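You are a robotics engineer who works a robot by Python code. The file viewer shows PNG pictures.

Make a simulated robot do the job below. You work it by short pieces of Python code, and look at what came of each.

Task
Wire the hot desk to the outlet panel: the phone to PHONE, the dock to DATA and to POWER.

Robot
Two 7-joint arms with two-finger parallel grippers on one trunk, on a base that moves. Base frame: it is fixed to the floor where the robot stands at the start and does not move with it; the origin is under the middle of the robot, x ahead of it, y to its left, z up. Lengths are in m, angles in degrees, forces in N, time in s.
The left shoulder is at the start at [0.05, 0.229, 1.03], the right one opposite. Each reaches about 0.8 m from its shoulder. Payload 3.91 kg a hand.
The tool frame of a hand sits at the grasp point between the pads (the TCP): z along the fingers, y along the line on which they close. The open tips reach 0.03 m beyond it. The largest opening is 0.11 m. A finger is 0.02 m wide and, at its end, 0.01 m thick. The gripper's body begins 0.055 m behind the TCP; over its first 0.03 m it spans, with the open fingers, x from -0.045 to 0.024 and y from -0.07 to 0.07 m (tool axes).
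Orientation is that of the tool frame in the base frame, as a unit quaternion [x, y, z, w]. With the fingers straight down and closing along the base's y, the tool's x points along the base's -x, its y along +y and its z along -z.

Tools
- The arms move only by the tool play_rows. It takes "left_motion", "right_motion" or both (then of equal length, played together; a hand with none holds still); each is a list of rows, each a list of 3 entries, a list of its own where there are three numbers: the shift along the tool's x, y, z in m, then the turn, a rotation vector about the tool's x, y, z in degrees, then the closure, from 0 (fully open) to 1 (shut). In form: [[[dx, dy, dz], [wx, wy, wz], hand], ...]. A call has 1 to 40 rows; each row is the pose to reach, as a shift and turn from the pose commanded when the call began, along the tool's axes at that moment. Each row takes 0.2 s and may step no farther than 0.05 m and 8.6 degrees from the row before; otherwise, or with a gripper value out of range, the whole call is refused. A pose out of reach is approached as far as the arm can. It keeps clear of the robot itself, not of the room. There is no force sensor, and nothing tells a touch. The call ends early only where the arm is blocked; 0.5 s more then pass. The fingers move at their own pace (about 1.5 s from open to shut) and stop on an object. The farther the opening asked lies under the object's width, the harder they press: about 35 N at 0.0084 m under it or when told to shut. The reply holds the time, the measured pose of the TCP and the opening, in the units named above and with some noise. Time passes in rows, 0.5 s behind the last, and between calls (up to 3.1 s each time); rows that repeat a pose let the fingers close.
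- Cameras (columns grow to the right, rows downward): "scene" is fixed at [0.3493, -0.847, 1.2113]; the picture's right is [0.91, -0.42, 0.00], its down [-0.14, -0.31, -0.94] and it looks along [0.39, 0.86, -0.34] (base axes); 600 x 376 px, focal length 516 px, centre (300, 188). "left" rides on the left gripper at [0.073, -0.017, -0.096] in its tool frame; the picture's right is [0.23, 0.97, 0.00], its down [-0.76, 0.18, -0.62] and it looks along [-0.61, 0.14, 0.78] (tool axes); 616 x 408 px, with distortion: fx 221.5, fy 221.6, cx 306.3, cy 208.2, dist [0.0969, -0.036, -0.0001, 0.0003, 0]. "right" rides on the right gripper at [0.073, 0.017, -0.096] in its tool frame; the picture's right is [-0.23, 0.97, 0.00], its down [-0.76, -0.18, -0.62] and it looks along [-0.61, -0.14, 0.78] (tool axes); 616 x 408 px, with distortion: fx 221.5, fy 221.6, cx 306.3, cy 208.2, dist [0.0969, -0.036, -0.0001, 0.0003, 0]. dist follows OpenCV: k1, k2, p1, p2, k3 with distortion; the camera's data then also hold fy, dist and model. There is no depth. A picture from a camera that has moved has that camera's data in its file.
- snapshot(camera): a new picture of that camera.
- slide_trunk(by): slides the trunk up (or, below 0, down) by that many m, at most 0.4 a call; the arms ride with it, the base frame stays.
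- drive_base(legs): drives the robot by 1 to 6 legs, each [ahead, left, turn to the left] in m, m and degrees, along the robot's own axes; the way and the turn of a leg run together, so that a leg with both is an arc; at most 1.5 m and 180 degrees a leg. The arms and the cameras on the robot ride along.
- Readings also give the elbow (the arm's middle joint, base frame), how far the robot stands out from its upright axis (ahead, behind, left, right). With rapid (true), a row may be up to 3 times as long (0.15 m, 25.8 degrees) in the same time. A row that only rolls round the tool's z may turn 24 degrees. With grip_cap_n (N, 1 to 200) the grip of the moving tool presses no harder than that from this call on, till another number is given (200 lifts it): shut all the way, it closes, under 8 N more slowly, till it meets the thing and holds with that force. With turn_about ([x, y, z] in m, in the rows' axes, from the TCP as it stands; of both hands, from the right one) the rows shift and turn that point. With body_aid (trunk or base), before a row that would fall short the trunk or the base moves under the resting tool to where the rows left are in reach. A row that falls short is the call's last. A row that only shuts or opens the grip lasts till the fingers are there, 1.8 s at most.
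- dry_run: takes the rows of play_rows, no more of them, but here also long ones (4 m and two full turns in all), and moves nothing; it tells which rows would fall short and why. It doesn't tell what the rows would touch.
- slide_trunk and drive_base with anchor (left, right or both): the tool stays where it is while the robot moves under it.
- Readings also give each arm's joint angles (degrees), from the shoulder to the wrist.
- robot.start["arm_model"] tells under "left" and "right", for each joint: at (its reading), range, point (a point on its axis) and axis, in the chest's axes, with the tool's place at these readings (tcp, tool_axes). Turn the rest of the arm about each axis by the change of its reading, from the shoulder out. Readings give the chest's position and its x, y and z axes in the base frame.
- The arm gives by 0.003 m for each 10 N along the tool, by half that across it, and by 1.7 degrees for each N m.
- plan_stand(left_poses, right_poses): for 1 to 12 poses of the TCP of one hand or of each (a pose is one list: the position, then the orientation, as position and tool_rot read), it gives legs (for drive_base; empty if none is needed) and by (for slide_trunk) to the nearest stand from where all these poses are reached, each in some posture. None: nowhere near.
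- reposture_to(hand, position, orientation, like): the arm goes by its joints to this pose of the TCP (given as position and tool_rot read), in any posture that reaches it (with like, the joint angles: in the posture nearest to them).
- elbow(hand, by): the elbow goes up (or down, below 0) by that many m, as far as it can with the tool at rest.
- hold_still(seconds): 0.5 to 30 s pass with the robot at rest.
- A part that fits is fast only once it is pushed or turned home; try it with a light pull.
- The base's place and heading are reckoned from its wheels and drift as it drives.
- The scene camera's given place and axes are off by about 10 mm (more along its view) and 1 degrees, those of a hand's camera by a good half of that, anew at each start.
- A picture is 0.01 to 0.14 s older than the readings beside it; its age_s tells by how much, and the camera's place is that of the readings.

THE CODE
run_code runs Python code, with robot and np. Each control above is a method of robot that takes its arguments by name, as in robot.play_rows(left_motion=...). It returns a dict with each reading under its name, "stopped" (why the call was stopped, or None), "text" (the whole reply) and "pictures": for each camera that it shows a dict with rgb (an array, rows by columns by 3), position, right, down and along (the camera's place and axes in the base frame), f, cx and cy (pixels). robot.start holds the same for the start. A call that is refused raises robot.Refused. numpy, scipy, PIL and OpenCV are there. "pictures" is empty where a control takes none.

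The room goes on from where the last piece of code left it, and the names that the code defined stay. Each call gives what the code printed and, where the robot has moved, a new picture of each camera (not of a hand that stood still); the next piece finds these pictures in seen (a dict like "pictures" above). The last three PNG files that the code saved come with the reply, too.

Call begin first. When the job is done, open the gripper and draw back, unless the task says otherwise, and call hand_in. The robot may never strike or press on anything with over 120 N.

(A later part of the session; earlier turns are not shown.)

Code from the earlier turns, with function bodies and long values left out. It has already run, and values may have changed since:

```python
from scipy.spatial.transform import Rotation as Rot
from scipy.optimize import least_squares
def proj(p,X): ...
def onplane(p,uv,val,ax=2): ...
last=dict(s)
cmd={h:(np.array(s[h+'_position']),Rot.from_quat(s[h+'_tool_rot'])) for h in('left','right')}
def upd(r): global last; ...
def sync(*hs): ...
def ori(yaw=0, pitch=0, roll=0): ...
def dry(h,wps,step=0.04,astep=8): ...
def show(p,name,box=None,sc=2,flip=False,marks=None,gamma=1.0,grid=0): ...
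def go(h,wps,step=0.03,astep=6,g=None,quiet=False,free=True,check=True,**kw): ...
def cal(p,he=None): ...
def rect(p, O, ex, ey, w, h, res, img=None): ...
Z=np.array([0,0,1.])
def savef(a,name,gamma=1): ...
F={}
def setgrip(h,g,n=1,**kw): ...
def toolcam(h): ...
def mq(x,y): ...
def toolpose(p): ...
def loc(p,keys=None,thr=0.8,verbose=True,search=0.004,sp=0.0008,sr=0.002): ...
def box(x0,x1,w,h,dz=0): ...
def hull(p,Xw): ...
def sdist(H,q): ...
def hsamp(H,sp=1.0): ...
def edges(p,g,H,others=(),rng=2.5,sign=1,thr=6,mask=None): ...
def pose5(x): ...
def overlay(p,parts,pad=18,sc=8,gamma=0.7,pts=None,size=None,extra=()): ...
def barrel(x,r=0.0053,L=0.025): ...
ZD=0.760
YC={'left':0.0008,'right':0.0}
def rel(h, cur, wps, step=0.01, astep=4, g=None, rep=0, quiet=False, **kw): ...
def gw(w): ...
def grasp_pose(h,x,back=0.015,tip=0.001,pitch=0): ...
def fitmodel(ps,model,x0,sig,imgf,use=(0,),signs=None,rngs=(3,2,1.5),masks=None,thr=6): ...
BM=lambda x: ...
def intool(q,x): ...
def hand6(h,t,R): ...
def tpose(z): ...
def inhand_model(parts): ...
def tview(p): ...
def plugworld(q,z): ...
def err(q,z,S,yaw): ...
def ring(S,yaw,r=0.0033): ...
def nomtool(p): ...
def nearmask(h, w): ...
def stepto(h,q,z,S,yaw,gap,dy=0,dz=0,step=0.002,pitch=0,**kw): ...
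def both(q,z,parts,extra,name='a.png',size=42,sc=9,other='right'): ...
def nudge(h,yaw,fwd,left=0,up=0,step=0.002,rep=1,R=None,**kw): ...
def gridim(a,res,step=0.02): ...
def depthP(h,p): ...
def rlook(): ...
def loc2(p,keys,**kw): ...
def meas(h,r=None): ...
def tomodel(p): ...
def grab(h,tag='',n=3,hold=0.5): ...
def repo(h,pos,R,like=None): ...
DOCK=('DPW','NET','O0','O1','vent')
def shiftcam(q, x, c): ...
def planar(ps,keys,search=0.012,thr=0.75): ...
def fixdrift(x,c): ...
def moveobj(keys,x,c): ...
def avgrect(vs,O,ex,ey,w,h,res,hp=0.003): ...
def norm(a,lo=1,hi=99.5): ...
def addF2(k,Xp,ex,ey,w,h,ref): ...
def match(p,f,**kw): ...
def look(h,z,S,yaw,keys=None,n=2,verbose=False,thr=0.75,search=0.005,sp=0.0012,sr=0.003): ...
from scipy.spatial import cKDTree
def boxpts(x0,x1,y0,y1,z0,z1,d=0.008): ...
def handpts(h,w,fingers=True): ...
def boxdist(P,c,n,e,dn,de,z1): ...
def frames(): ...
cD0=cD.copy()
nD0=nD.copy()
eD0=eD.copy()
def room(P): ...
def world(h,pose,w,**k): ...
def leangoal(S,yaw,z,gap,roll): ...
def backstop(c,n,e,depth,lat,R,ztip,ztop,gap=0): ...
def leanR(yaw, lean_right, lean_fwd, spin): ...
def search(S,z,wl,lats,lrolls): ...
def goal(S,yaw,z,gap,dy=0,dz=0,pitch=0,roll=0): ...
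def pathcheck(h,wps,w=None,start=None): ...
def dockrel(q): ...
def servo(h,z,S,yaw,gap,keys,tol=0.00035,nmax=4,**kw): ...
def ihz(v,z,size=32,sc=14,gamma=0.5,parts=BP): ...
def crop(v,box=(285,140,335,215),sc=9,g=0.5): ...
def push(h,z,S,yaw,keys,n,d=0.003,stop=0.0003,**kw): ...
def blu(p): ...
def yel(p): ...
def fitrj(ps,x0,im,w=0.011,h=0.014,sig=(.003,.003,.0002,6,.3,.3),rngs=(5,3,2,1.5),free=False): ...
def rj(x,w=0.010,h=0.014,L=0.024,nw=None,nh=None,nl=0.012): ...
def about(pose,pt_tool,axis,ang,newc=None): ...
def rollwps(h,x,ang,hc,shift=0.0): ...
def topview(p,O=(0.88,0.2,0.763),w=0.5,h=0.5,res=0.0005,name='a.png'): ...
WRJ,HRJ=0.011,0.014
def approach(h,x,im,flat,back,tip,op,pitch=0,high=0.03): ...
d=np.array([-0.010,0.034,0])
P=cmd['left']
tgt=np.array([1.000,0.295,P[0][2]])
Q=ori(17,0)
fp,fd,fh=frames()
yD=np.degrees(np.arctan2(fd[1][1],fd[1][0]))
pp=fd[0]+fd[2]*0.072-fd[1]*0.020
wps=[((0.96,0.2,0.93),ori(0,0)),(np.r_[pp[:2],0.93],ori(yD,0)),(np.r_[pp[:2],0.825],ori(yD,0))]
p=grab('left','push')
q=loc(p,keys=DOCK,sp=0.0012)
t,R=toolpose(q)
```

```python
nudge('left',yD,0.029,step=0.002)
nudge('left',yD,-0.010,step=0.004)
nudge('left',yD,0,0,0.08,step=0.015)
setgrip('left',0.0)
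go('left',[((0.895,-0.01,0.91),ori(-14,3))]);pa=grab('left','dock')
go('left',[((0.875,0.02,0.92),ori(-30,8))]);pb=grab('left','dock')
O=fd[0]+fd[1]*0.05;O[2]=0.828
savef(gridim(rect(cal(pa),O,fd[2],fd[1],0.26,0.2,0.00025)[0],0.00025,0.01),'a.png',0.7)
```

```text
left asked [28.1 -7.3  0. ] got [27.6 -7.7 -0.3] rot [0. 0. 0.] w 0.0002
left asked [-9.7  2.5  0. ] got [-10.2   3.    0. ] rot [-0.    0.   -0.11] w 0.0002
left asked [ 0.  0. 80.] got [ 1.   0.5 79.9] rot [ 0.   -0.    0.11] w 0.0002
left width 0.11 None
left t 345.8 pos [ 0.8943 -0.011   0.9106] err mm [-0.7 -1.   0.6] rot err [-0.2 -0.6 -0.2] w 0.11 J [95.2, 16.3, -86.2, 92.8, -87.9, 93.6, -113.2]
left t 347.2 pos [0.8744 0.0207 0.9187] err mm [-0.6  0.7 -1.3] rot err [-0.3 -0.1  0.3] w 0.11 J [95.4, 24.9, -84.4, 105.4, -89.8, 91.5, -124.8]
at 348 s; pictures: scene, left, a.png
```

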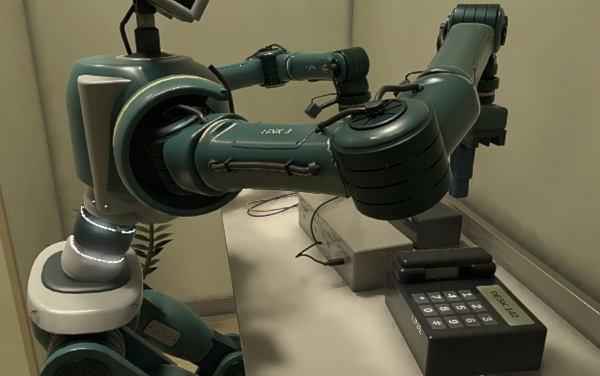

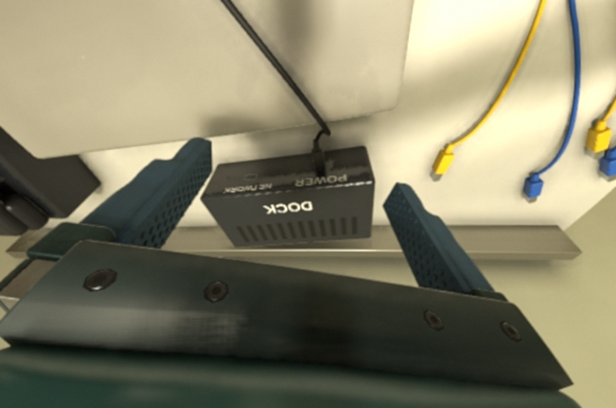

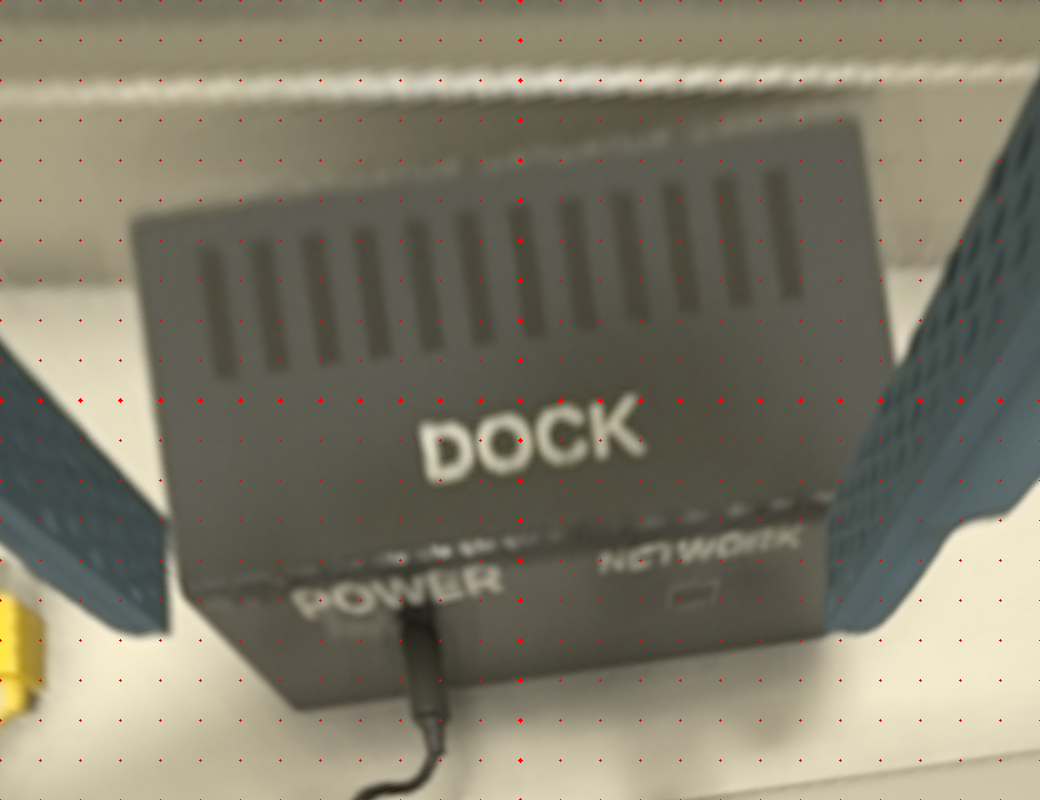

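```python
def placeobj(keys,c,dyaw,t):
    R=Rot.from_euler('z',dyaw,degrees=True)
    for k,f in F.items():
        if k.startswith(tuple(keys)): f['X']=c+R.apply(f['X']-c)+t;f['ex']=R.apply(f['ex']);f['ey']=R.apply(f['ey'])
placeobj(DOCK,fd[0]+fd[1]*0.05,8.1,fd[1]*0.0105+fd[2]*0.001)
for i in range(2):
    x,c=planar([pa,pb],DOCK,search=0.006);moveobj(DOCK,x,c)
def yawof(k): e=F[k]['ex'];return float(np.degrees(np.arctan2(e[0],-e[1])))
fp,fd,fh=frames();print(yawof('NET_S'),F['NET_S']['X'],'gap',(F['NET_S']['X']-fp[0])@fp[1]-0.11)
xb2,z0=approach('left',[1.071,0.2622,0.767,10.8,0,0],blu,False,0.014,0.0015,0.026)
setgrip('left',1.0)
```

```text
n 30 camera shift mm [-2.72 -1.62 -0.3 ] yaw -0.2 med px 0.064
n 30 camera shift mm [-0.01  0.   -0.3 ] yaw -0.0 med px 0.066
-6.218248373465812 [ 0.9329 -0.0643  0.7995] gap 0.07238908429142078
left width 0.0258 None
{'wall': 0.052, 'dock': 0.031, 'panel': 0.039, 'desk': 0.031}
left t 352.7 pos [1.0571 0.2583 0.8227] err mm [-0.4 -0.4  1.2] rot err [ 0.1  0.1 -0.4] w 0.0258 J [85.8, 35.7, -88.8, 60.1, -92.3, 87.3, -140.9]
plug [ 1.0721  0.264   0.767  11.5604  0.0179  0.2414] 0.173 75 move [ -0.1   1.3 -30.1] [-0.2 -0.   1.1]
plug [ 1.0713  0.2645  0.7669 11.3533  0.0398  0.4213] 0.187 80 move [ -0.4  -0.5 -14.7] [-0.1  0.2 -0.2]
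in tool [-0.0132  0.0009  0.023  -1.384  -0.0397  0.2765] 0.284 87
left width 0.011 None
at 357 s; pictures: scene, left, a.png
```

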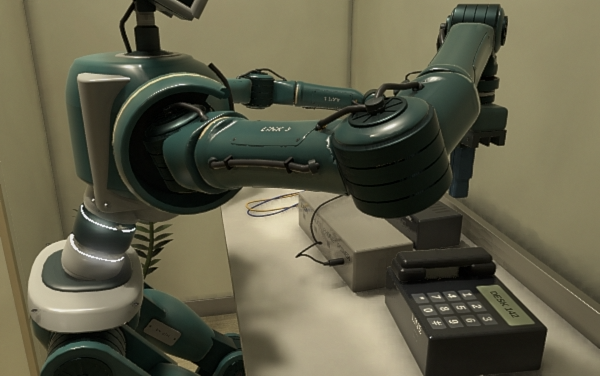

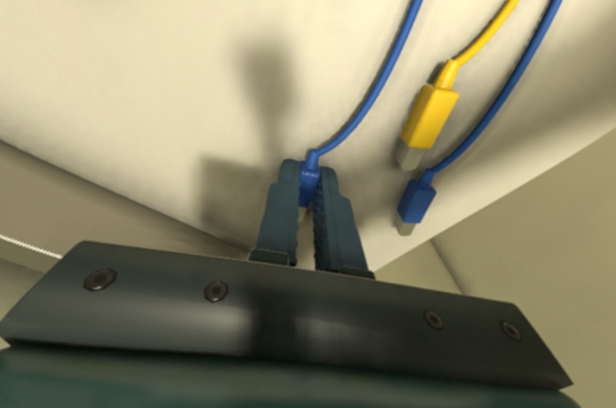

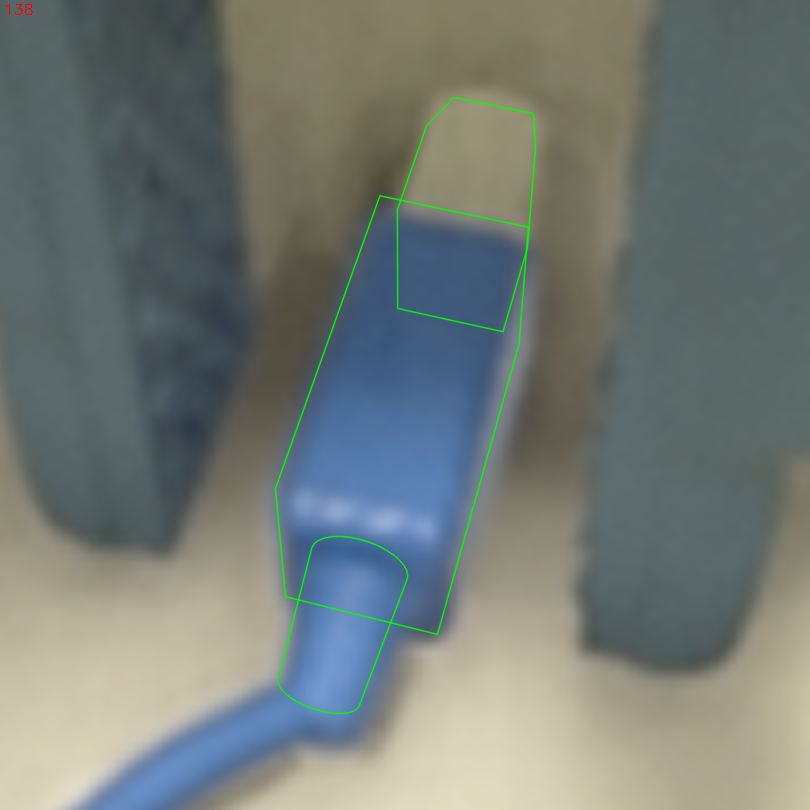

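```python
zb=np.array([-0.0128,0.0009,0.023,0,0,0])
def plugpose(t,yaw,pitch,z,roll=0):
    Rp=pose5([0,0,0,yaw,pitch,roll])[1];tt,R=tpose(z);Rt=Rp*R.inv();return np.array(t)-Rt.apply(tt),Rt
TR=np.array([0.86,0.07,0.95]);TY,TP=-55,25
sync('left');P=cmd['left']
wps=[(P[0]+[-0.01,0,0.06],P[1]),((0.98,0.19,0.93),ori(-10,5)),plugpose(TR,TY,TP,zb)]
pathcheck('left',wps);print(dry('left',wps))
go('left',wps,step=0.012)
def chuck(h,t,R,d,roll=0,off=(0,0)):
    # right hand coaxial with the plug, its tips d before the shoulder; camera on the plug's +z side
    ax=R.apply([1,0,0]);upv=R.apply([0,0,1]);zt=-ax;xt=upv;yt=np.cross(zt,xt)
    Q=Rot.from_rotvec(ax*np.radians(roll))*Rot.from_matrix(np.c_[xt,yt,zt])
    return t+ax*d-Q.apply([off[0],YC[h]+off[1],0.03]),Q
pl=grab('left','tr');t,R=plugworld(cal(pl),zb);print(t,last['left_elbow'])
for roll in(0,90,-90):
    c_=chuck('right',t,R,0.003,roll);print(roll,room(world('right',c_,0.03)),cKDTree(world('left',meas('left'),0.025)).query(world('right',c_,0.008))[0].min())
wr=[((0.90,-0.25,1.05),ori(10,10)),chuck('right',t,R,0.06)]
print(dry('right',wr))
```

```text
{'wall': 0.051, 'rail': 0.042, 'desk': 0.001}
{}
{}
every row is in reach
left t 364.3 pos [0.8459 0.087  0.9657] err mm [-1.1  0.1  0.3] rot err [0.1 0.1 0.1] w 0.011 J [96.4, 48.0, -77.2, 125.1, -87.9, 79.8, -151.8]
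[0.8605 0.0708 0.9495] [0.7517, 0.4427, 1.0698]
0 {'wall': np.float64(0.057), 'rail': np.float64(0.176), 'dock': np.float64(0.118), 'panel': np.float64(0.104), 'phone': np.float64(0.227), 'handset': np.float64(0.206), 'desk': np.float64(0.182)} 0.006127515899251921
90 {'wall': np.float64(0.057), 'rail': np.float64(0.161), 'dock': np.float64(0.095), 'panel': np.float64(0.09), 'phone': np.float64(0.238), 'handset': np.float64(0.22), 'desk': np.float64(0.163)} 0.006108862730261535
-90 {'wall': np.float64(0.057), 'rail': np.float64(0.168), 'dock': np.float64(0.095), 'panel': np.float64(0.089), 'phone': np.float64(0.224), 'handset': np.float64(0.208), 'desk': np.float64(0.163)} 0.006108862730261535
every row is in reach
at 365 s; pictures: scene, left
```

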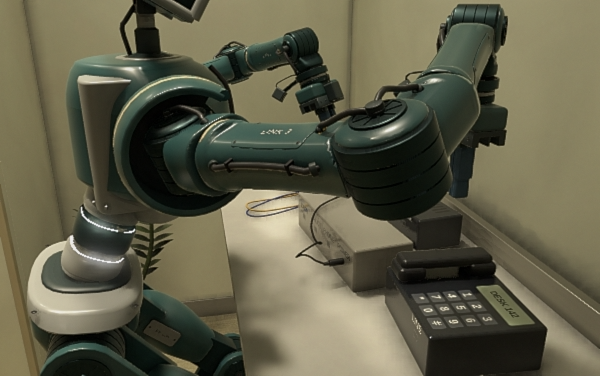

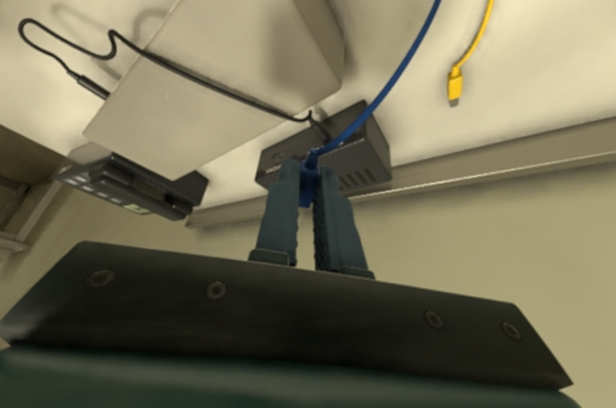

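```python
setgrip('right',gw(0.03))
wr=[((0.90,-0.25,1.05),ori(10,10)),chuck('right',t,R,0.10),chuck('right',t,R,0.05)]
pathcheck('right',wr)
go('right',wr,step=0.02)
print(last['right_elbow'])
pr=grab('right','tr');qr=cal(pr)
pl=grab('left','tr',hold=0);t,R=plugworld(cal(pl),zb)
RP=rj([0,0,0,0,0,0],0.0113,0.014)
savef(overlay(qr,[t+R.apply(P) for P in RP],size=50,sc=9,gamma=0.6),'a.png')
```

```text
right width 0.03 None
{}
{'wall': -0.009}
{'wall': -0.009, 'hand': 0.053}
right t 371.6 pos [0.9024 0.0111 0.9839] err mm [-0.  -0.4  0.9] rot err [ 0.  -0.1  0.1] w 0.03 J [90.0, 18.9, -85.4, 66.6, -27.3, 84.5, -82.9]
[0.7759, -0.3188, 1.0439]
at 372 s; pictures: scene, right, a.png
```

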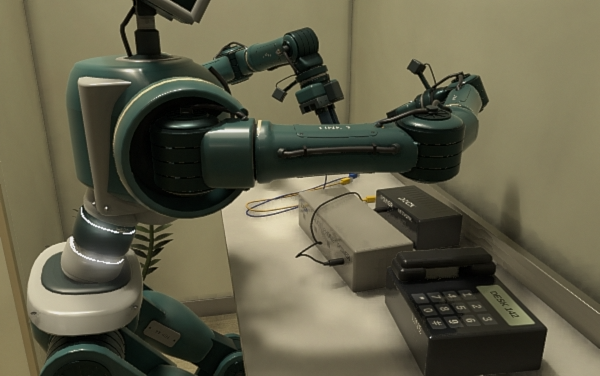

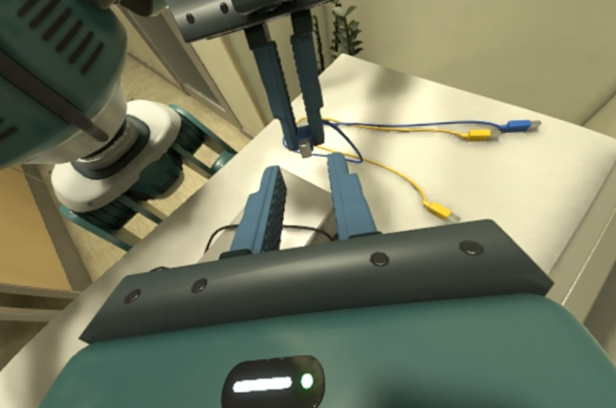

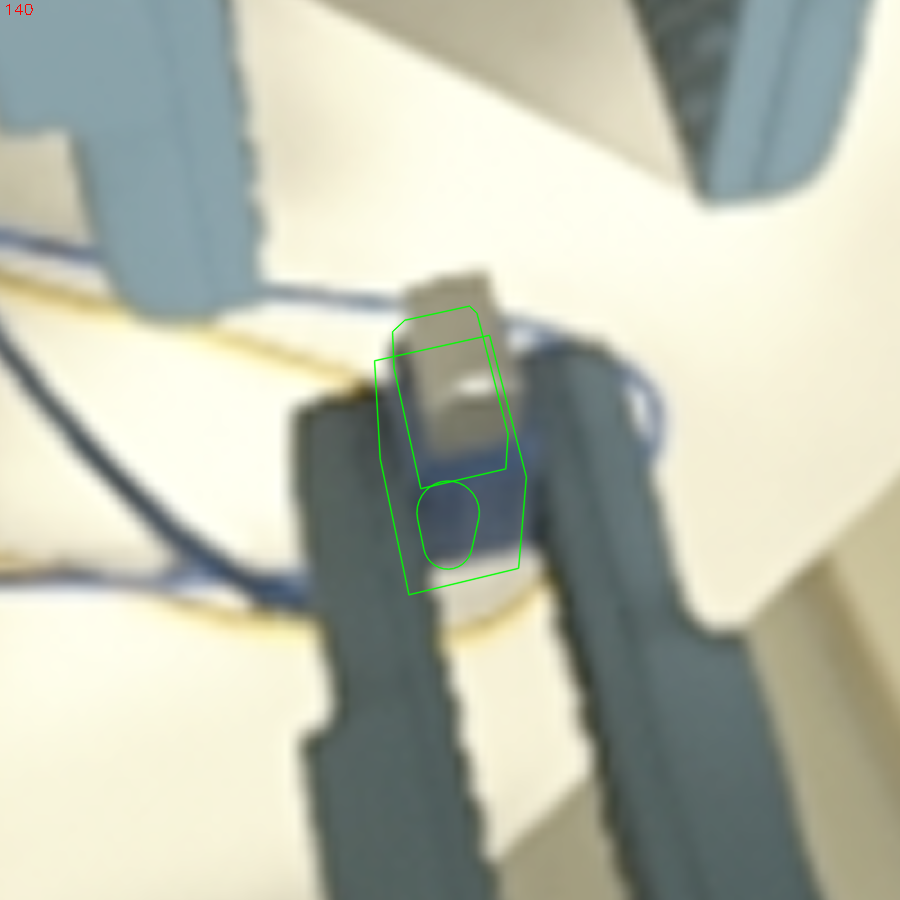

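```python
def pathcheck(h,wps,w=None,start=None,allow=()):
    o='left' if h=='right' else 'right';w=last[h+'_grip_width'] if w is None else w
    T=cKDTree(world(o,meas(o),last[o+'_grip_width']));H=handpts(h,w);p,R=start or meas(h)
    lim=dict(wall=0.012,rail=0.005,dock=0.002,panel=0.002,phone=0.002,handset=0.008,desk=-0.0015,hand=0.004);bad=[]
    for q_,Q in wps:
        q_=np.array(q_);best={};dv=(R.inv()*Q).as_rotvec()
        for s_ in np.linspace(0,1,11)[1:]:
            P=p+(q_-p)*s_+(R*Rot.from_rotvec(dv*s_)).apply(H);d=room(P);d['hand']=round(T.query(P)[0].min(),3)
            for k in d: best[k]=min(best.get(k,9),float(d[k]))
        o_={k:v for k,v in best.items() if v<0.04}
        if o_: print(o_)
        p,R=q_,Q;bad+=[(k,v) for k,v in best.items() if v<lim[k] and k not in allow]
    if bad: raise RuntimeError('too close: %s'%bad)
def room(P):
    fp,fd,fh=frames();d=P-cD0;a=d@nD0-0.022*(d@eD0)
    o=dict(wall=0.188-a.max(),rail=boxdist(P,cD0,nD0,eD0,(0.152,0.19),(-1,1),0.81),dock=boxdist(P,*fd,(0,0.1),(-0.092,0.092),0.828),panel=boxdist(P,*fp,(0,0.11),(-0.148,0.148),0.838),
      phone=boxdist(P,*fh,(0,0.16),(-0.145,0.044),0.828),handset=boxdist(P,*fh,(0,0.16),(-0.14,-0.085),0.872),desk=P[:,2].min()-ZD)
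    return {k:round(float(v),3) for k,v in o.items()}
def fingerboxes(h,w):
    out=[]
    for sg in(1,-1):
        out.append(np.array([(x,YC[h]+sg*y,z) for x in(-0.0097,0.0097) for y,z in((w/2+0.0002,0.03),(w/2+0.006,0.03),(w/2+0.0095,0.026),(w/2+0.0105,0.008),(w/2+0.0002,0.008))]))
    return out
tl,Rl=toolpose(cal(pl));FB=[tl+Rl.apply(P) for P in fingerboxes('left',0.011)]
savef(overlay(qr,[t+R.apply(P) for P in RP[:2]]+FB,size=40,sc=11,gamma=0.6),'a.png')
print(toolpose(cal(pl))[0]-pl['tp'],toolpose(qr)[0]-pr['tp'])
```

```text
[ 0.0015  0.0004 -0.0006] [-0.0006 -0.0006 -0.0006]
at 372 s; pictures: a.png
```

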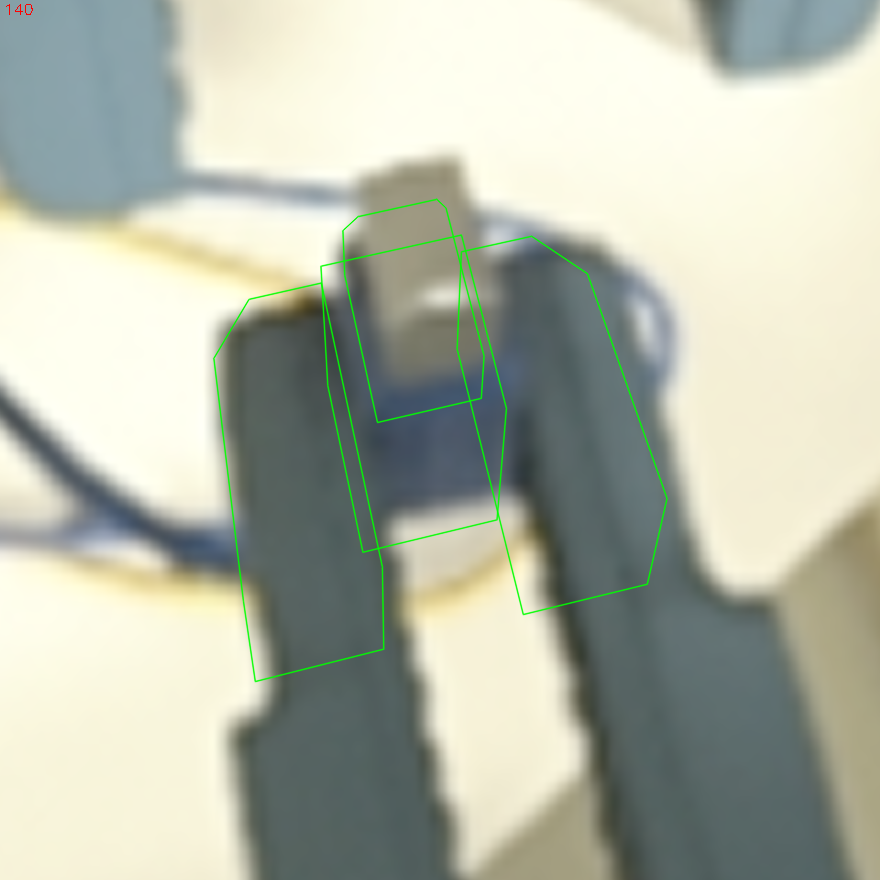

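```python
c_=chuck('right',t,R,0.025)
pathcheck('right',[c_]);go('right',[c_],step=0.01)
pr2=grab('right','tr',n=4);qr2=cal(pr2);pl=grab('left','tr',hold=0,n=4)
tl,Rl=toolpose(cal(pl));FB=[tl+Rl.apply(P) for P in fingerboxes('left',0.011)];t,R=plugworld(cal(pl),zb)
savef(np.hstack([overlay(tview(pl),inhand_model(RP)(zb),size=45,sc=10,gamma=0.5),overlay(qr2,[t+R.apply(P) for P in RP[:2]]+FB,size=45,sc=10,gamma=0.6)]),'a.png')
show(pr2,'b.png',(265,120,345,200),14,False,grid=5,gamma=0.6);
```

```text
{'wall': 0.027, 'hand': 0.028}
right t 373.1 pos [0.8878 0.0313 0.9722] err mm [-1.5  1.2 -0.3] rot err [-0.1 -0.2 -0. ] w 0.03 J [88.7, 18.3, -85.7, 70.1, -28.3, 80.4, -82.0]
at 374 s; pictures: scene, right, a.png, b.png
```

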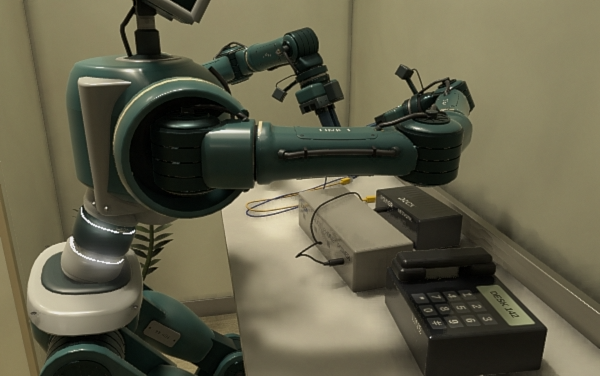

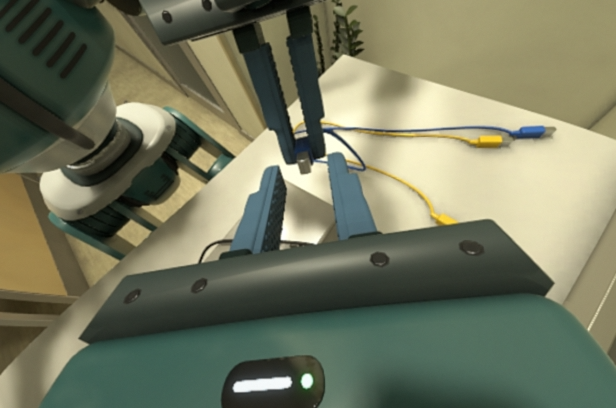

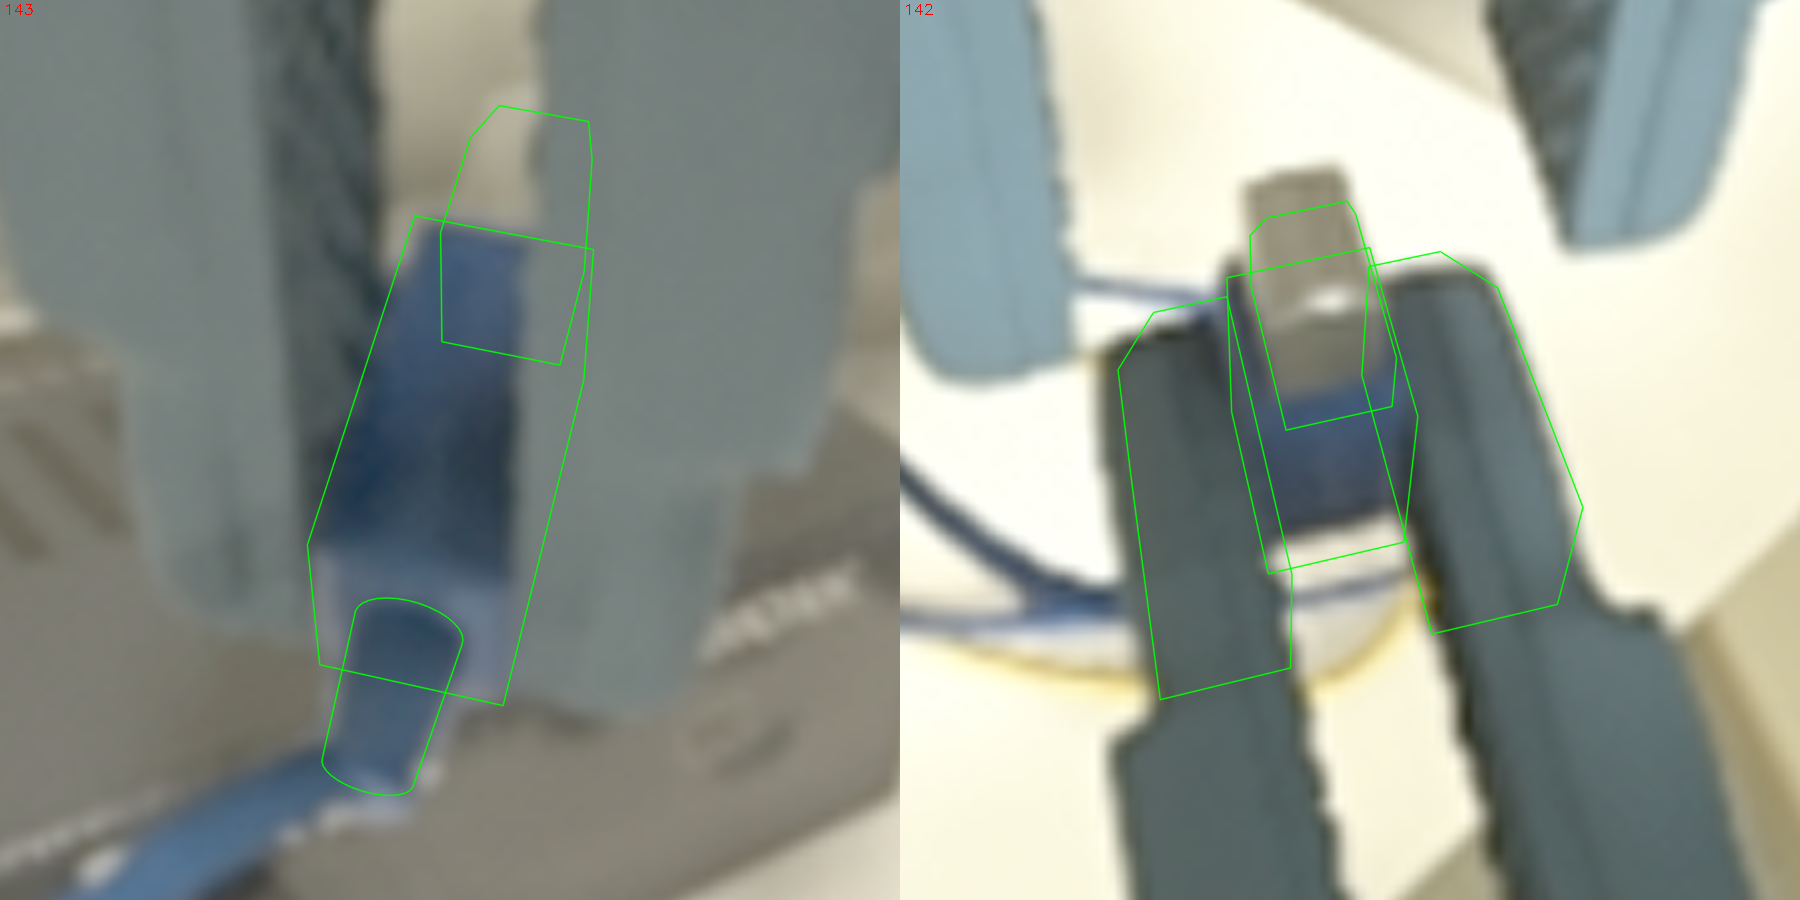

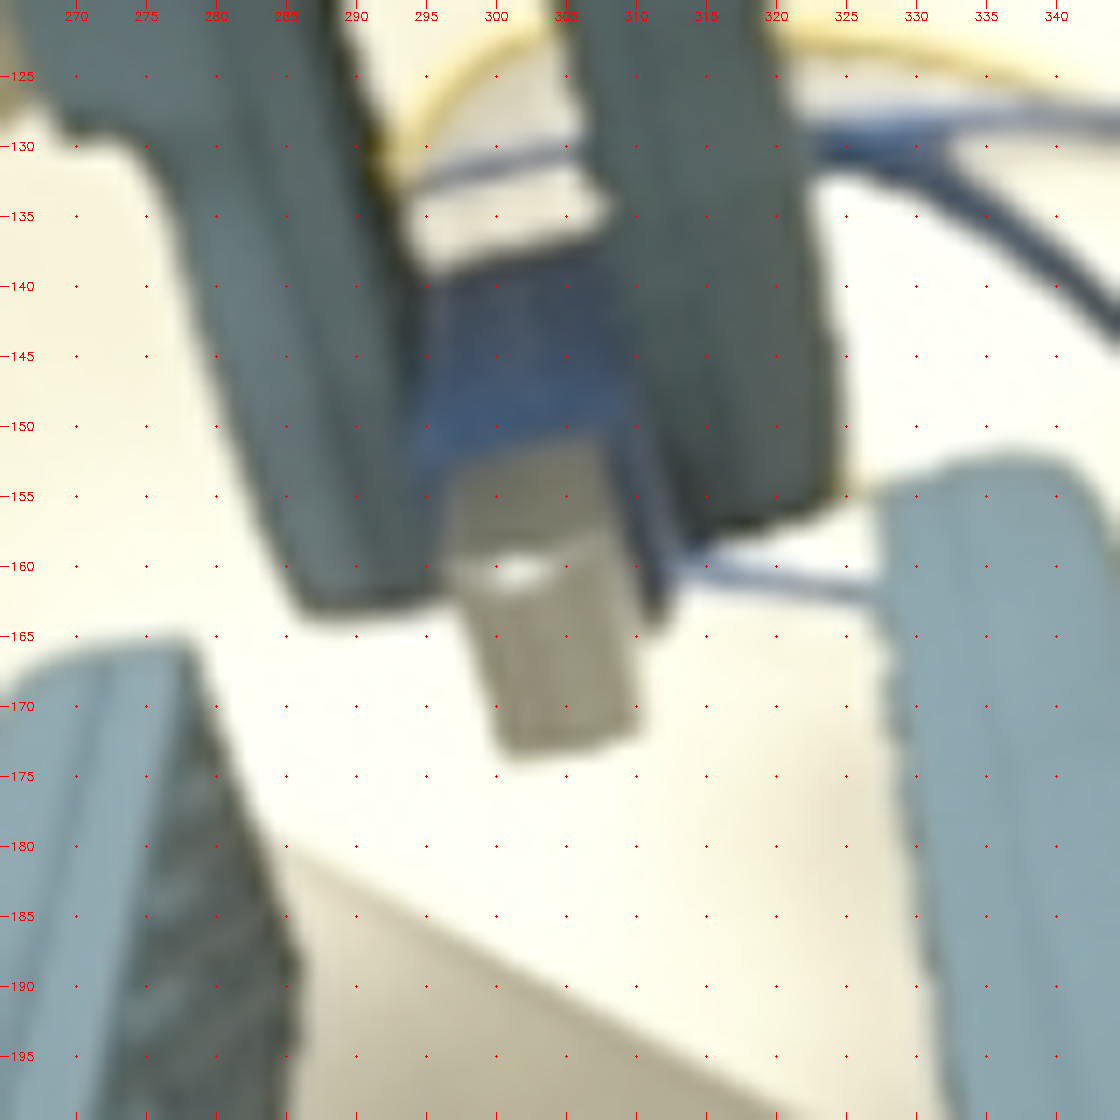

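```python
tc=toolcam('right')
a=onplane(tc,(278,165),0.03);b=onplane(tc,(327.3,154.5),0.03);f_=onplane(tc,(286,189),0.03);print(a,b,f_,(a+b)/2)
def pickfit(prq,plq,picks,z0,fing):
    # picks: list of (camera 'r'/'l', point in plug frame, uv); fing: uv of the mid of the left tips' front edge in the right picture
    tl,Rl=toolpose(plq);tvl=toolcam('left')
    def f(y):
        z=np.array(z0,float);z[0]+=y[0];z[2]+=y[1];z[4]+=y[2]*100;t,R=tpose(z);q=dict(prq);q['position']=prq['position']+y[3:6]
        r=[(proj(q,tl+Rl.apply([-0.0097,YC['left'],0.03]))[0]-fing)/0.4]
        for c,P,uv in picks:
            Pt=t+R.apply(P);r.append((proj(q,tl+Rl.apply(Pt))[0]-uv if c=='r' else proj(tvl,Pt)[0]-uv)/0.4)
        return np.r_[np.concatenate(r),y[:2]/0.003,y[2]/0.01,y[3:6]/0.0015]
    sol=least_squares(f,np.zeros(6),x_scale=1e-3);y=sol.x;z=np.array(z0,float);z[0]+=y[0];z[2]+=y[1];z[4]+=y[2]*100
    q=dict(prq);q['position']=prq['position']+y[3:6];print('z',z,'cam shift',(y[3:6]*1e3).round(1),'res px',(sol.fun[:-6]*0.4).round(1));return z,q
show(pl,'a.png',(280,135,340,225),13,False,grid=5,gamma=0.45);
```

```text
[ 0.0092 -0.0154  0.03  ] [0.009  0.0172 0.03  ] [-0.01   -0.0157  0.03  ] [0.0091 0.0009 0.03  ]
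at 374 s; pictures: a.png
```

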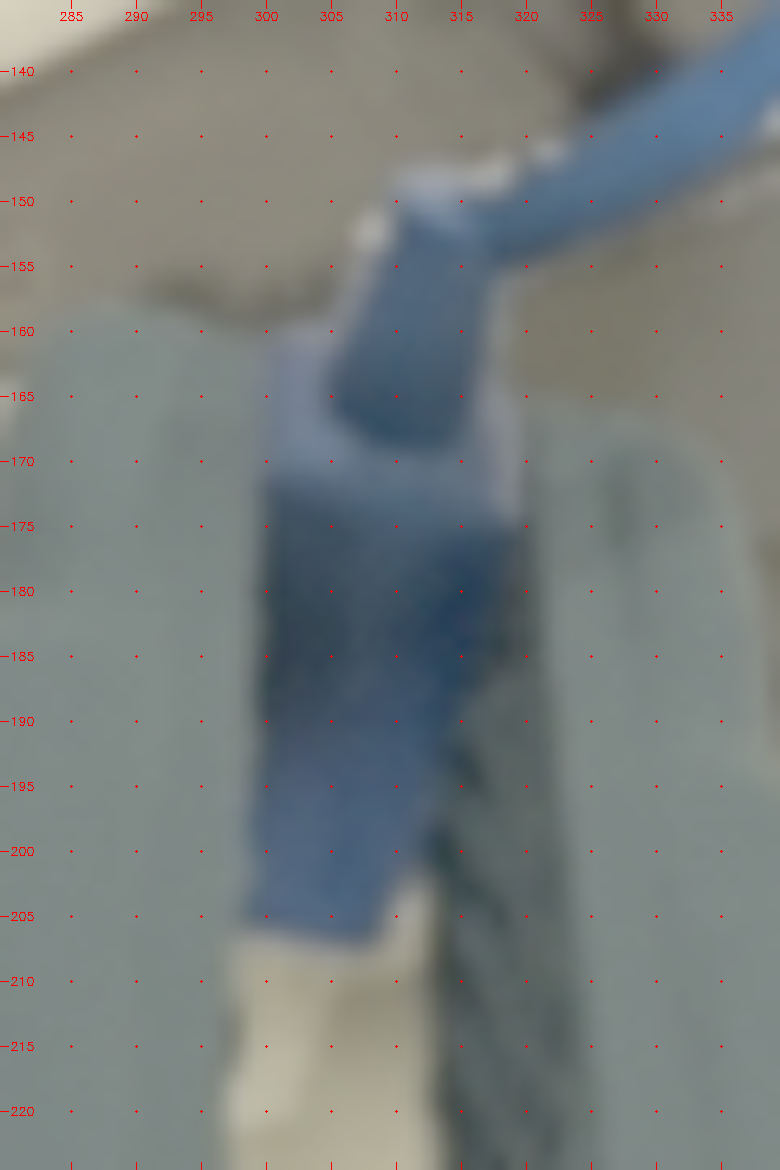

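```python
YC['right']=0.0009
picks=[('l',(-0.0003,0,0.0067),(301,206.7)),('l',(-0.0237,0,0.0067),(309.5,173.3)),('r',(-0.0237,0,0.0067),(301.5,138)),('r',(0,0,0.00585),(302,151.8)),('r',(0.0125,0,-0.0048),(305.3,172.8))]
z1,qq=pickfit(qr2,cal(pl),picks,zb,(304.7,160.5))
t,R=plugworld(cal(pl),z1)
setgrip('right',gw(0.02))
c_=chuck('right',t,R,0.002,off=(-0.0004,0));print(((c_[0]-toolpose(qq)[0])*1e3).round(1))
rel('right',toolpose(qq),[c_],step=0.004,rep=1)
pr=grab('right','tr',n=3);pl2=grab('left','tr',n=3,hold=0)
tcr=toolcam('right');tn=np.array([-0.0004,0.0009,0.032]);Rn=Rot.from_matrix(np.c_[[0,0,-1],[0,1,0],[1,0,0]])
savef(np.hstack([overlay(tview(pr),[tn+Rn.apply(P) for P in RP[:2]],size=45,sc=10,gamma=0.6),overlay(tview(pl2),inhand_model(RP)(z1),size=45,sc=10,gamma=0.5)]),'a.png')
```

```text
z [-0.0149  0.0009  0.0256  0.      0.4905  0.    ] cam shift [ 0.2 -0.9 -0.6] res px [ 0.3  0.4 -0.9 -1.  -0.3  0.6  0.5  0.  -0.3 -0.2 -0.4 -0.1]
right width 0.0201 None
[-11.9  13.6  -8.4]
right asked [-11.9  13.6  -8.4] got [-11.   13.9  -8.6] rot [-0.08 -0.04 -0.6 ] w 0.0201
at 376 s; pictures: scene, right, a.png
```

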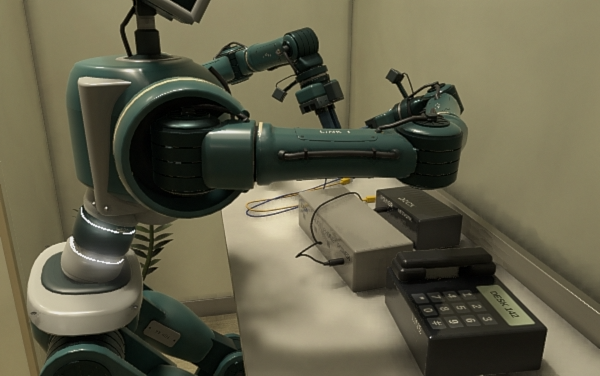

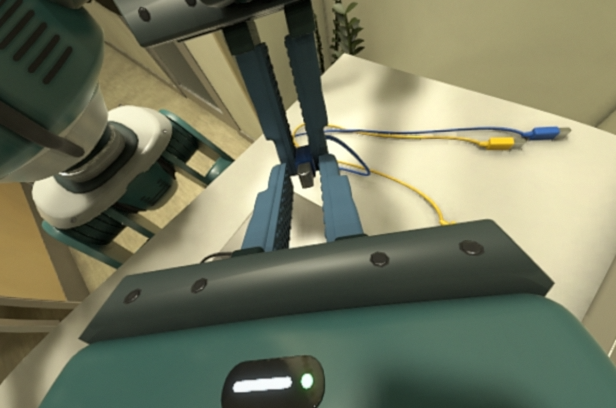

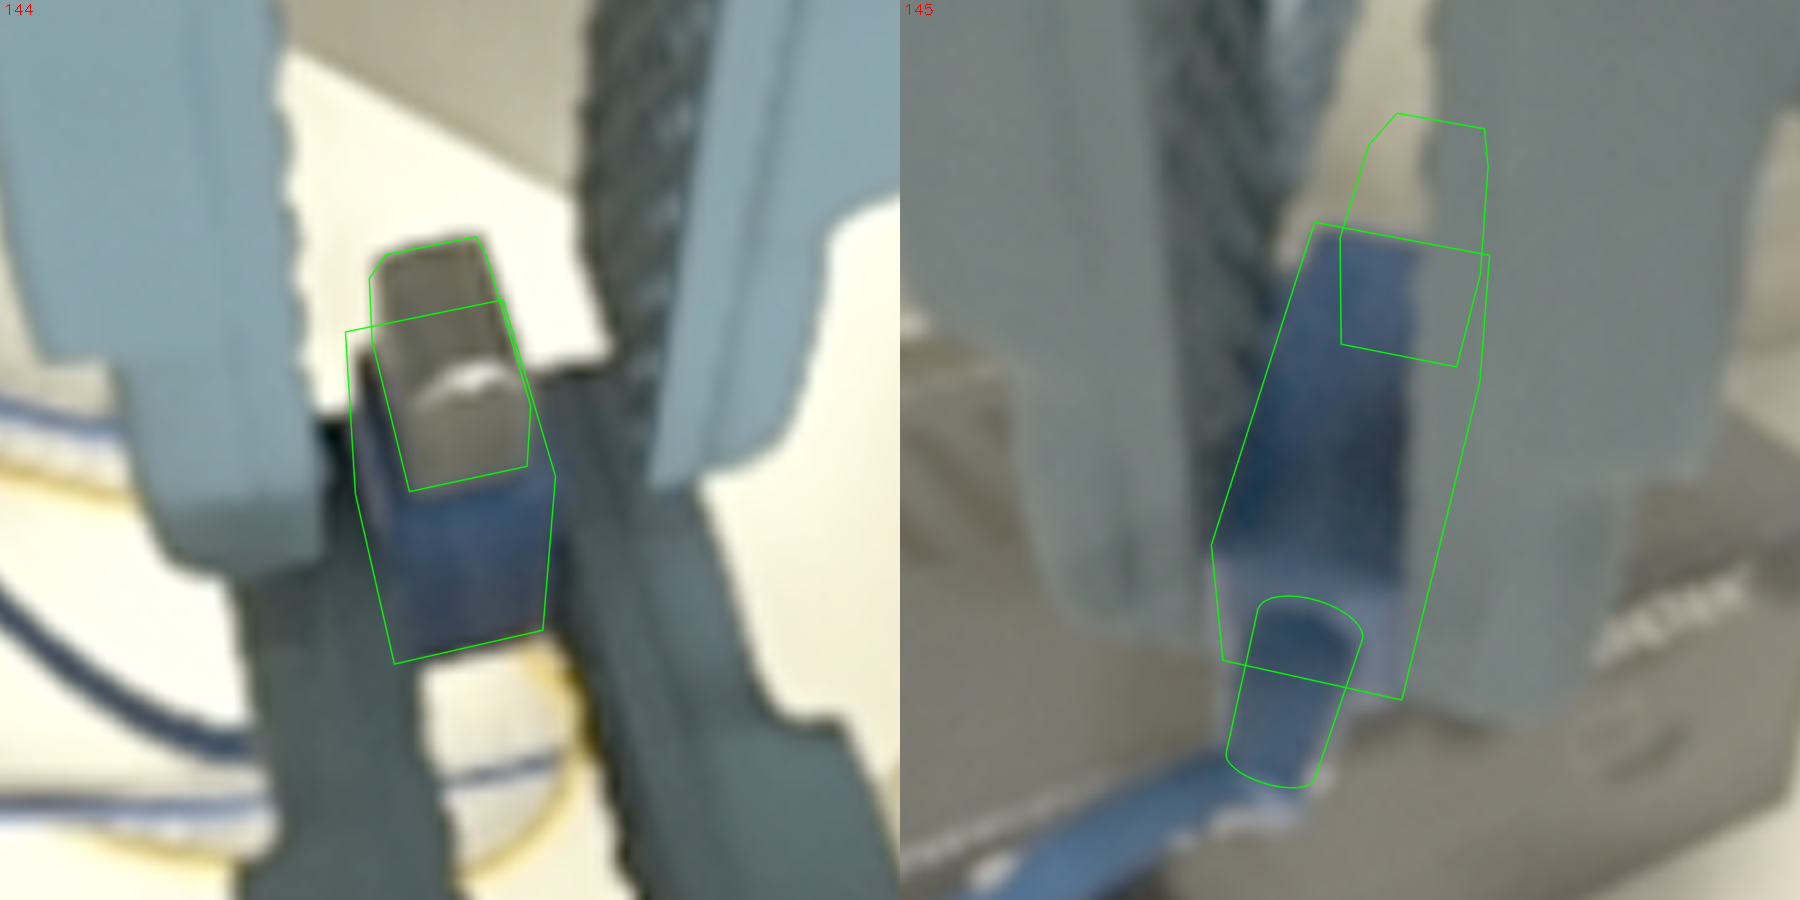

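```python
setgrip('right',1.0)
upd(robot.hold_still(seconds=0.5))
assert 0.005<last['right_grip_width']<0.010
setgrip('left',gw(0.028))
pa=grab('left','tr',n=3)
def rollchuck(ang):
    sync('right');P=cmd['right'];pt=np.array([-0.0004,0.0009,0.03]);ax=-P[1].apply([0,0,1])
    return go('right',[about(P,pt,ax,ang*f) for f in np.linspace(0,1,19)[1:]],step=0.01,astep=6,free=False)
rollchuck(-90)
pb=grab('left','tr',n=4);pr=grab('right','tr',n=4,hold=0)
RF=rj([0,0,0,0,0,0],0.014,0.0113)
savef(np.hstack([overlay(tview(pa),inhand_model(RP)(z1),size=45,sc=7,gamma=0.6),overlay(tview(pb),inhand_model(RF)(z1),size=45,sc=7,gamma=0.6),overlay(tview(pr),[tn+Rn.apply(P) for P in RP[:2]],size=45,sc=7,gamma=0.6)]),'a.png')
```

```text
right width 0.0068 None
left width 0.0279 None
right t 382.4 pos [0.8778 0.0436 0.9634] err mm [-0.  -2.3 -1. ] rot err [-0.   0.1  0.2] w 0.0068 J [99.8, 16.6, -106.0, 73.2, -11.0, 72.8, -2.4]
at 383 s; pictures: scene, right, left, a.png
```

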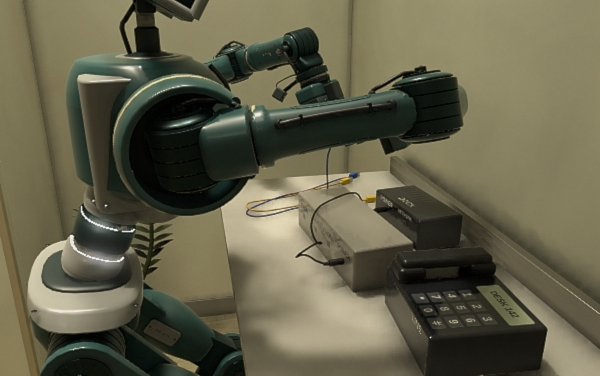

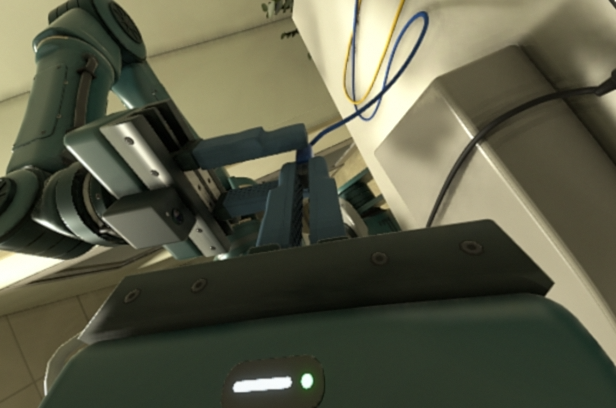

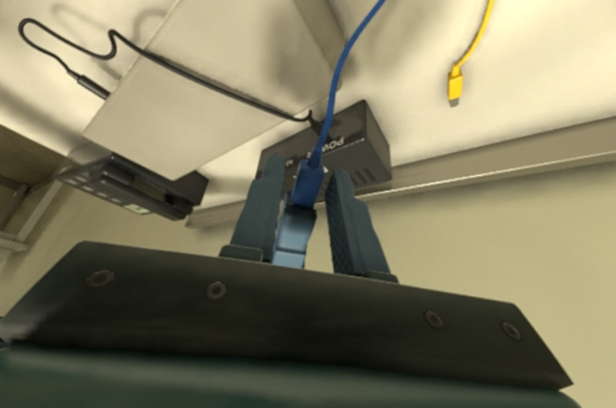

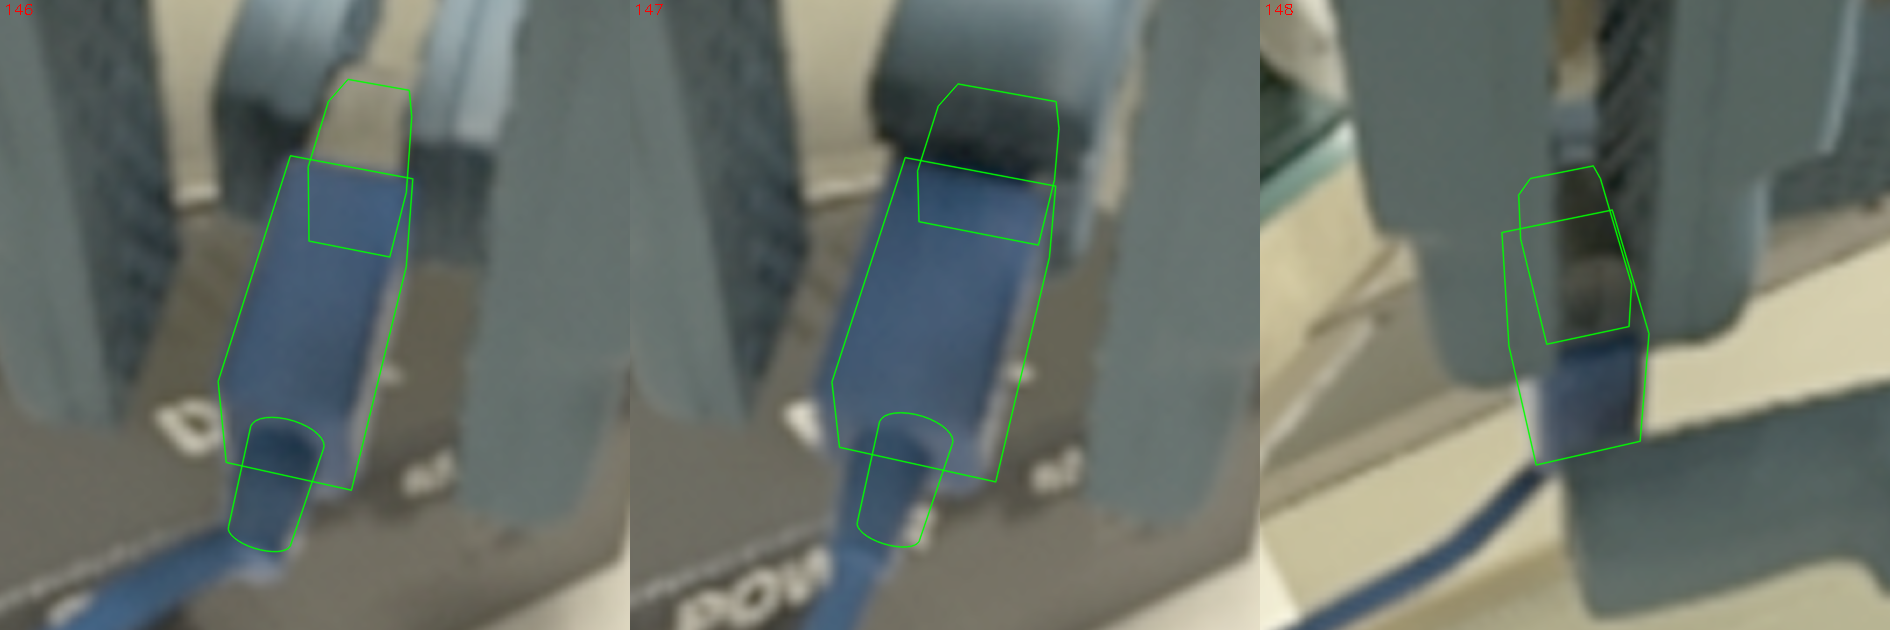

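```python
def toolmove(h,d,step=0.003,**kw):
    P=meas(h);return rel(h,P,[(P[0]+P[1].apply(d),P[1])],step=step,rep=1,quiet=True,**kw)
toolmove('left',[0,0.0009,0.002])
setgrip('left',1.0);upd(robot.hold_still(seconds=0.5))
assert 0.012<last['left_grip_width']<0.016
setgrip('right',gw(0.03))
toolmove('right',[0,0,-0.02],step=0.005)
pr=grab('right','tr',n=4);pl=grab('left','tr',n=4,hold=0);print(last['left_grip_width'])
a=show(pr,'a.png',(265,110,345,200),10,False,grid=5,gamma=0.6);b=show(pl,'a.png',(275,135,345,225),10,False,grid=5,gamma=0.45)
savef(np.hstack([a,b]),'a.png')
```

```text
left width 0.0138 None
right width 0.03 None
0.0138
at 387 s; pictures: scene, right, left, a.png
```

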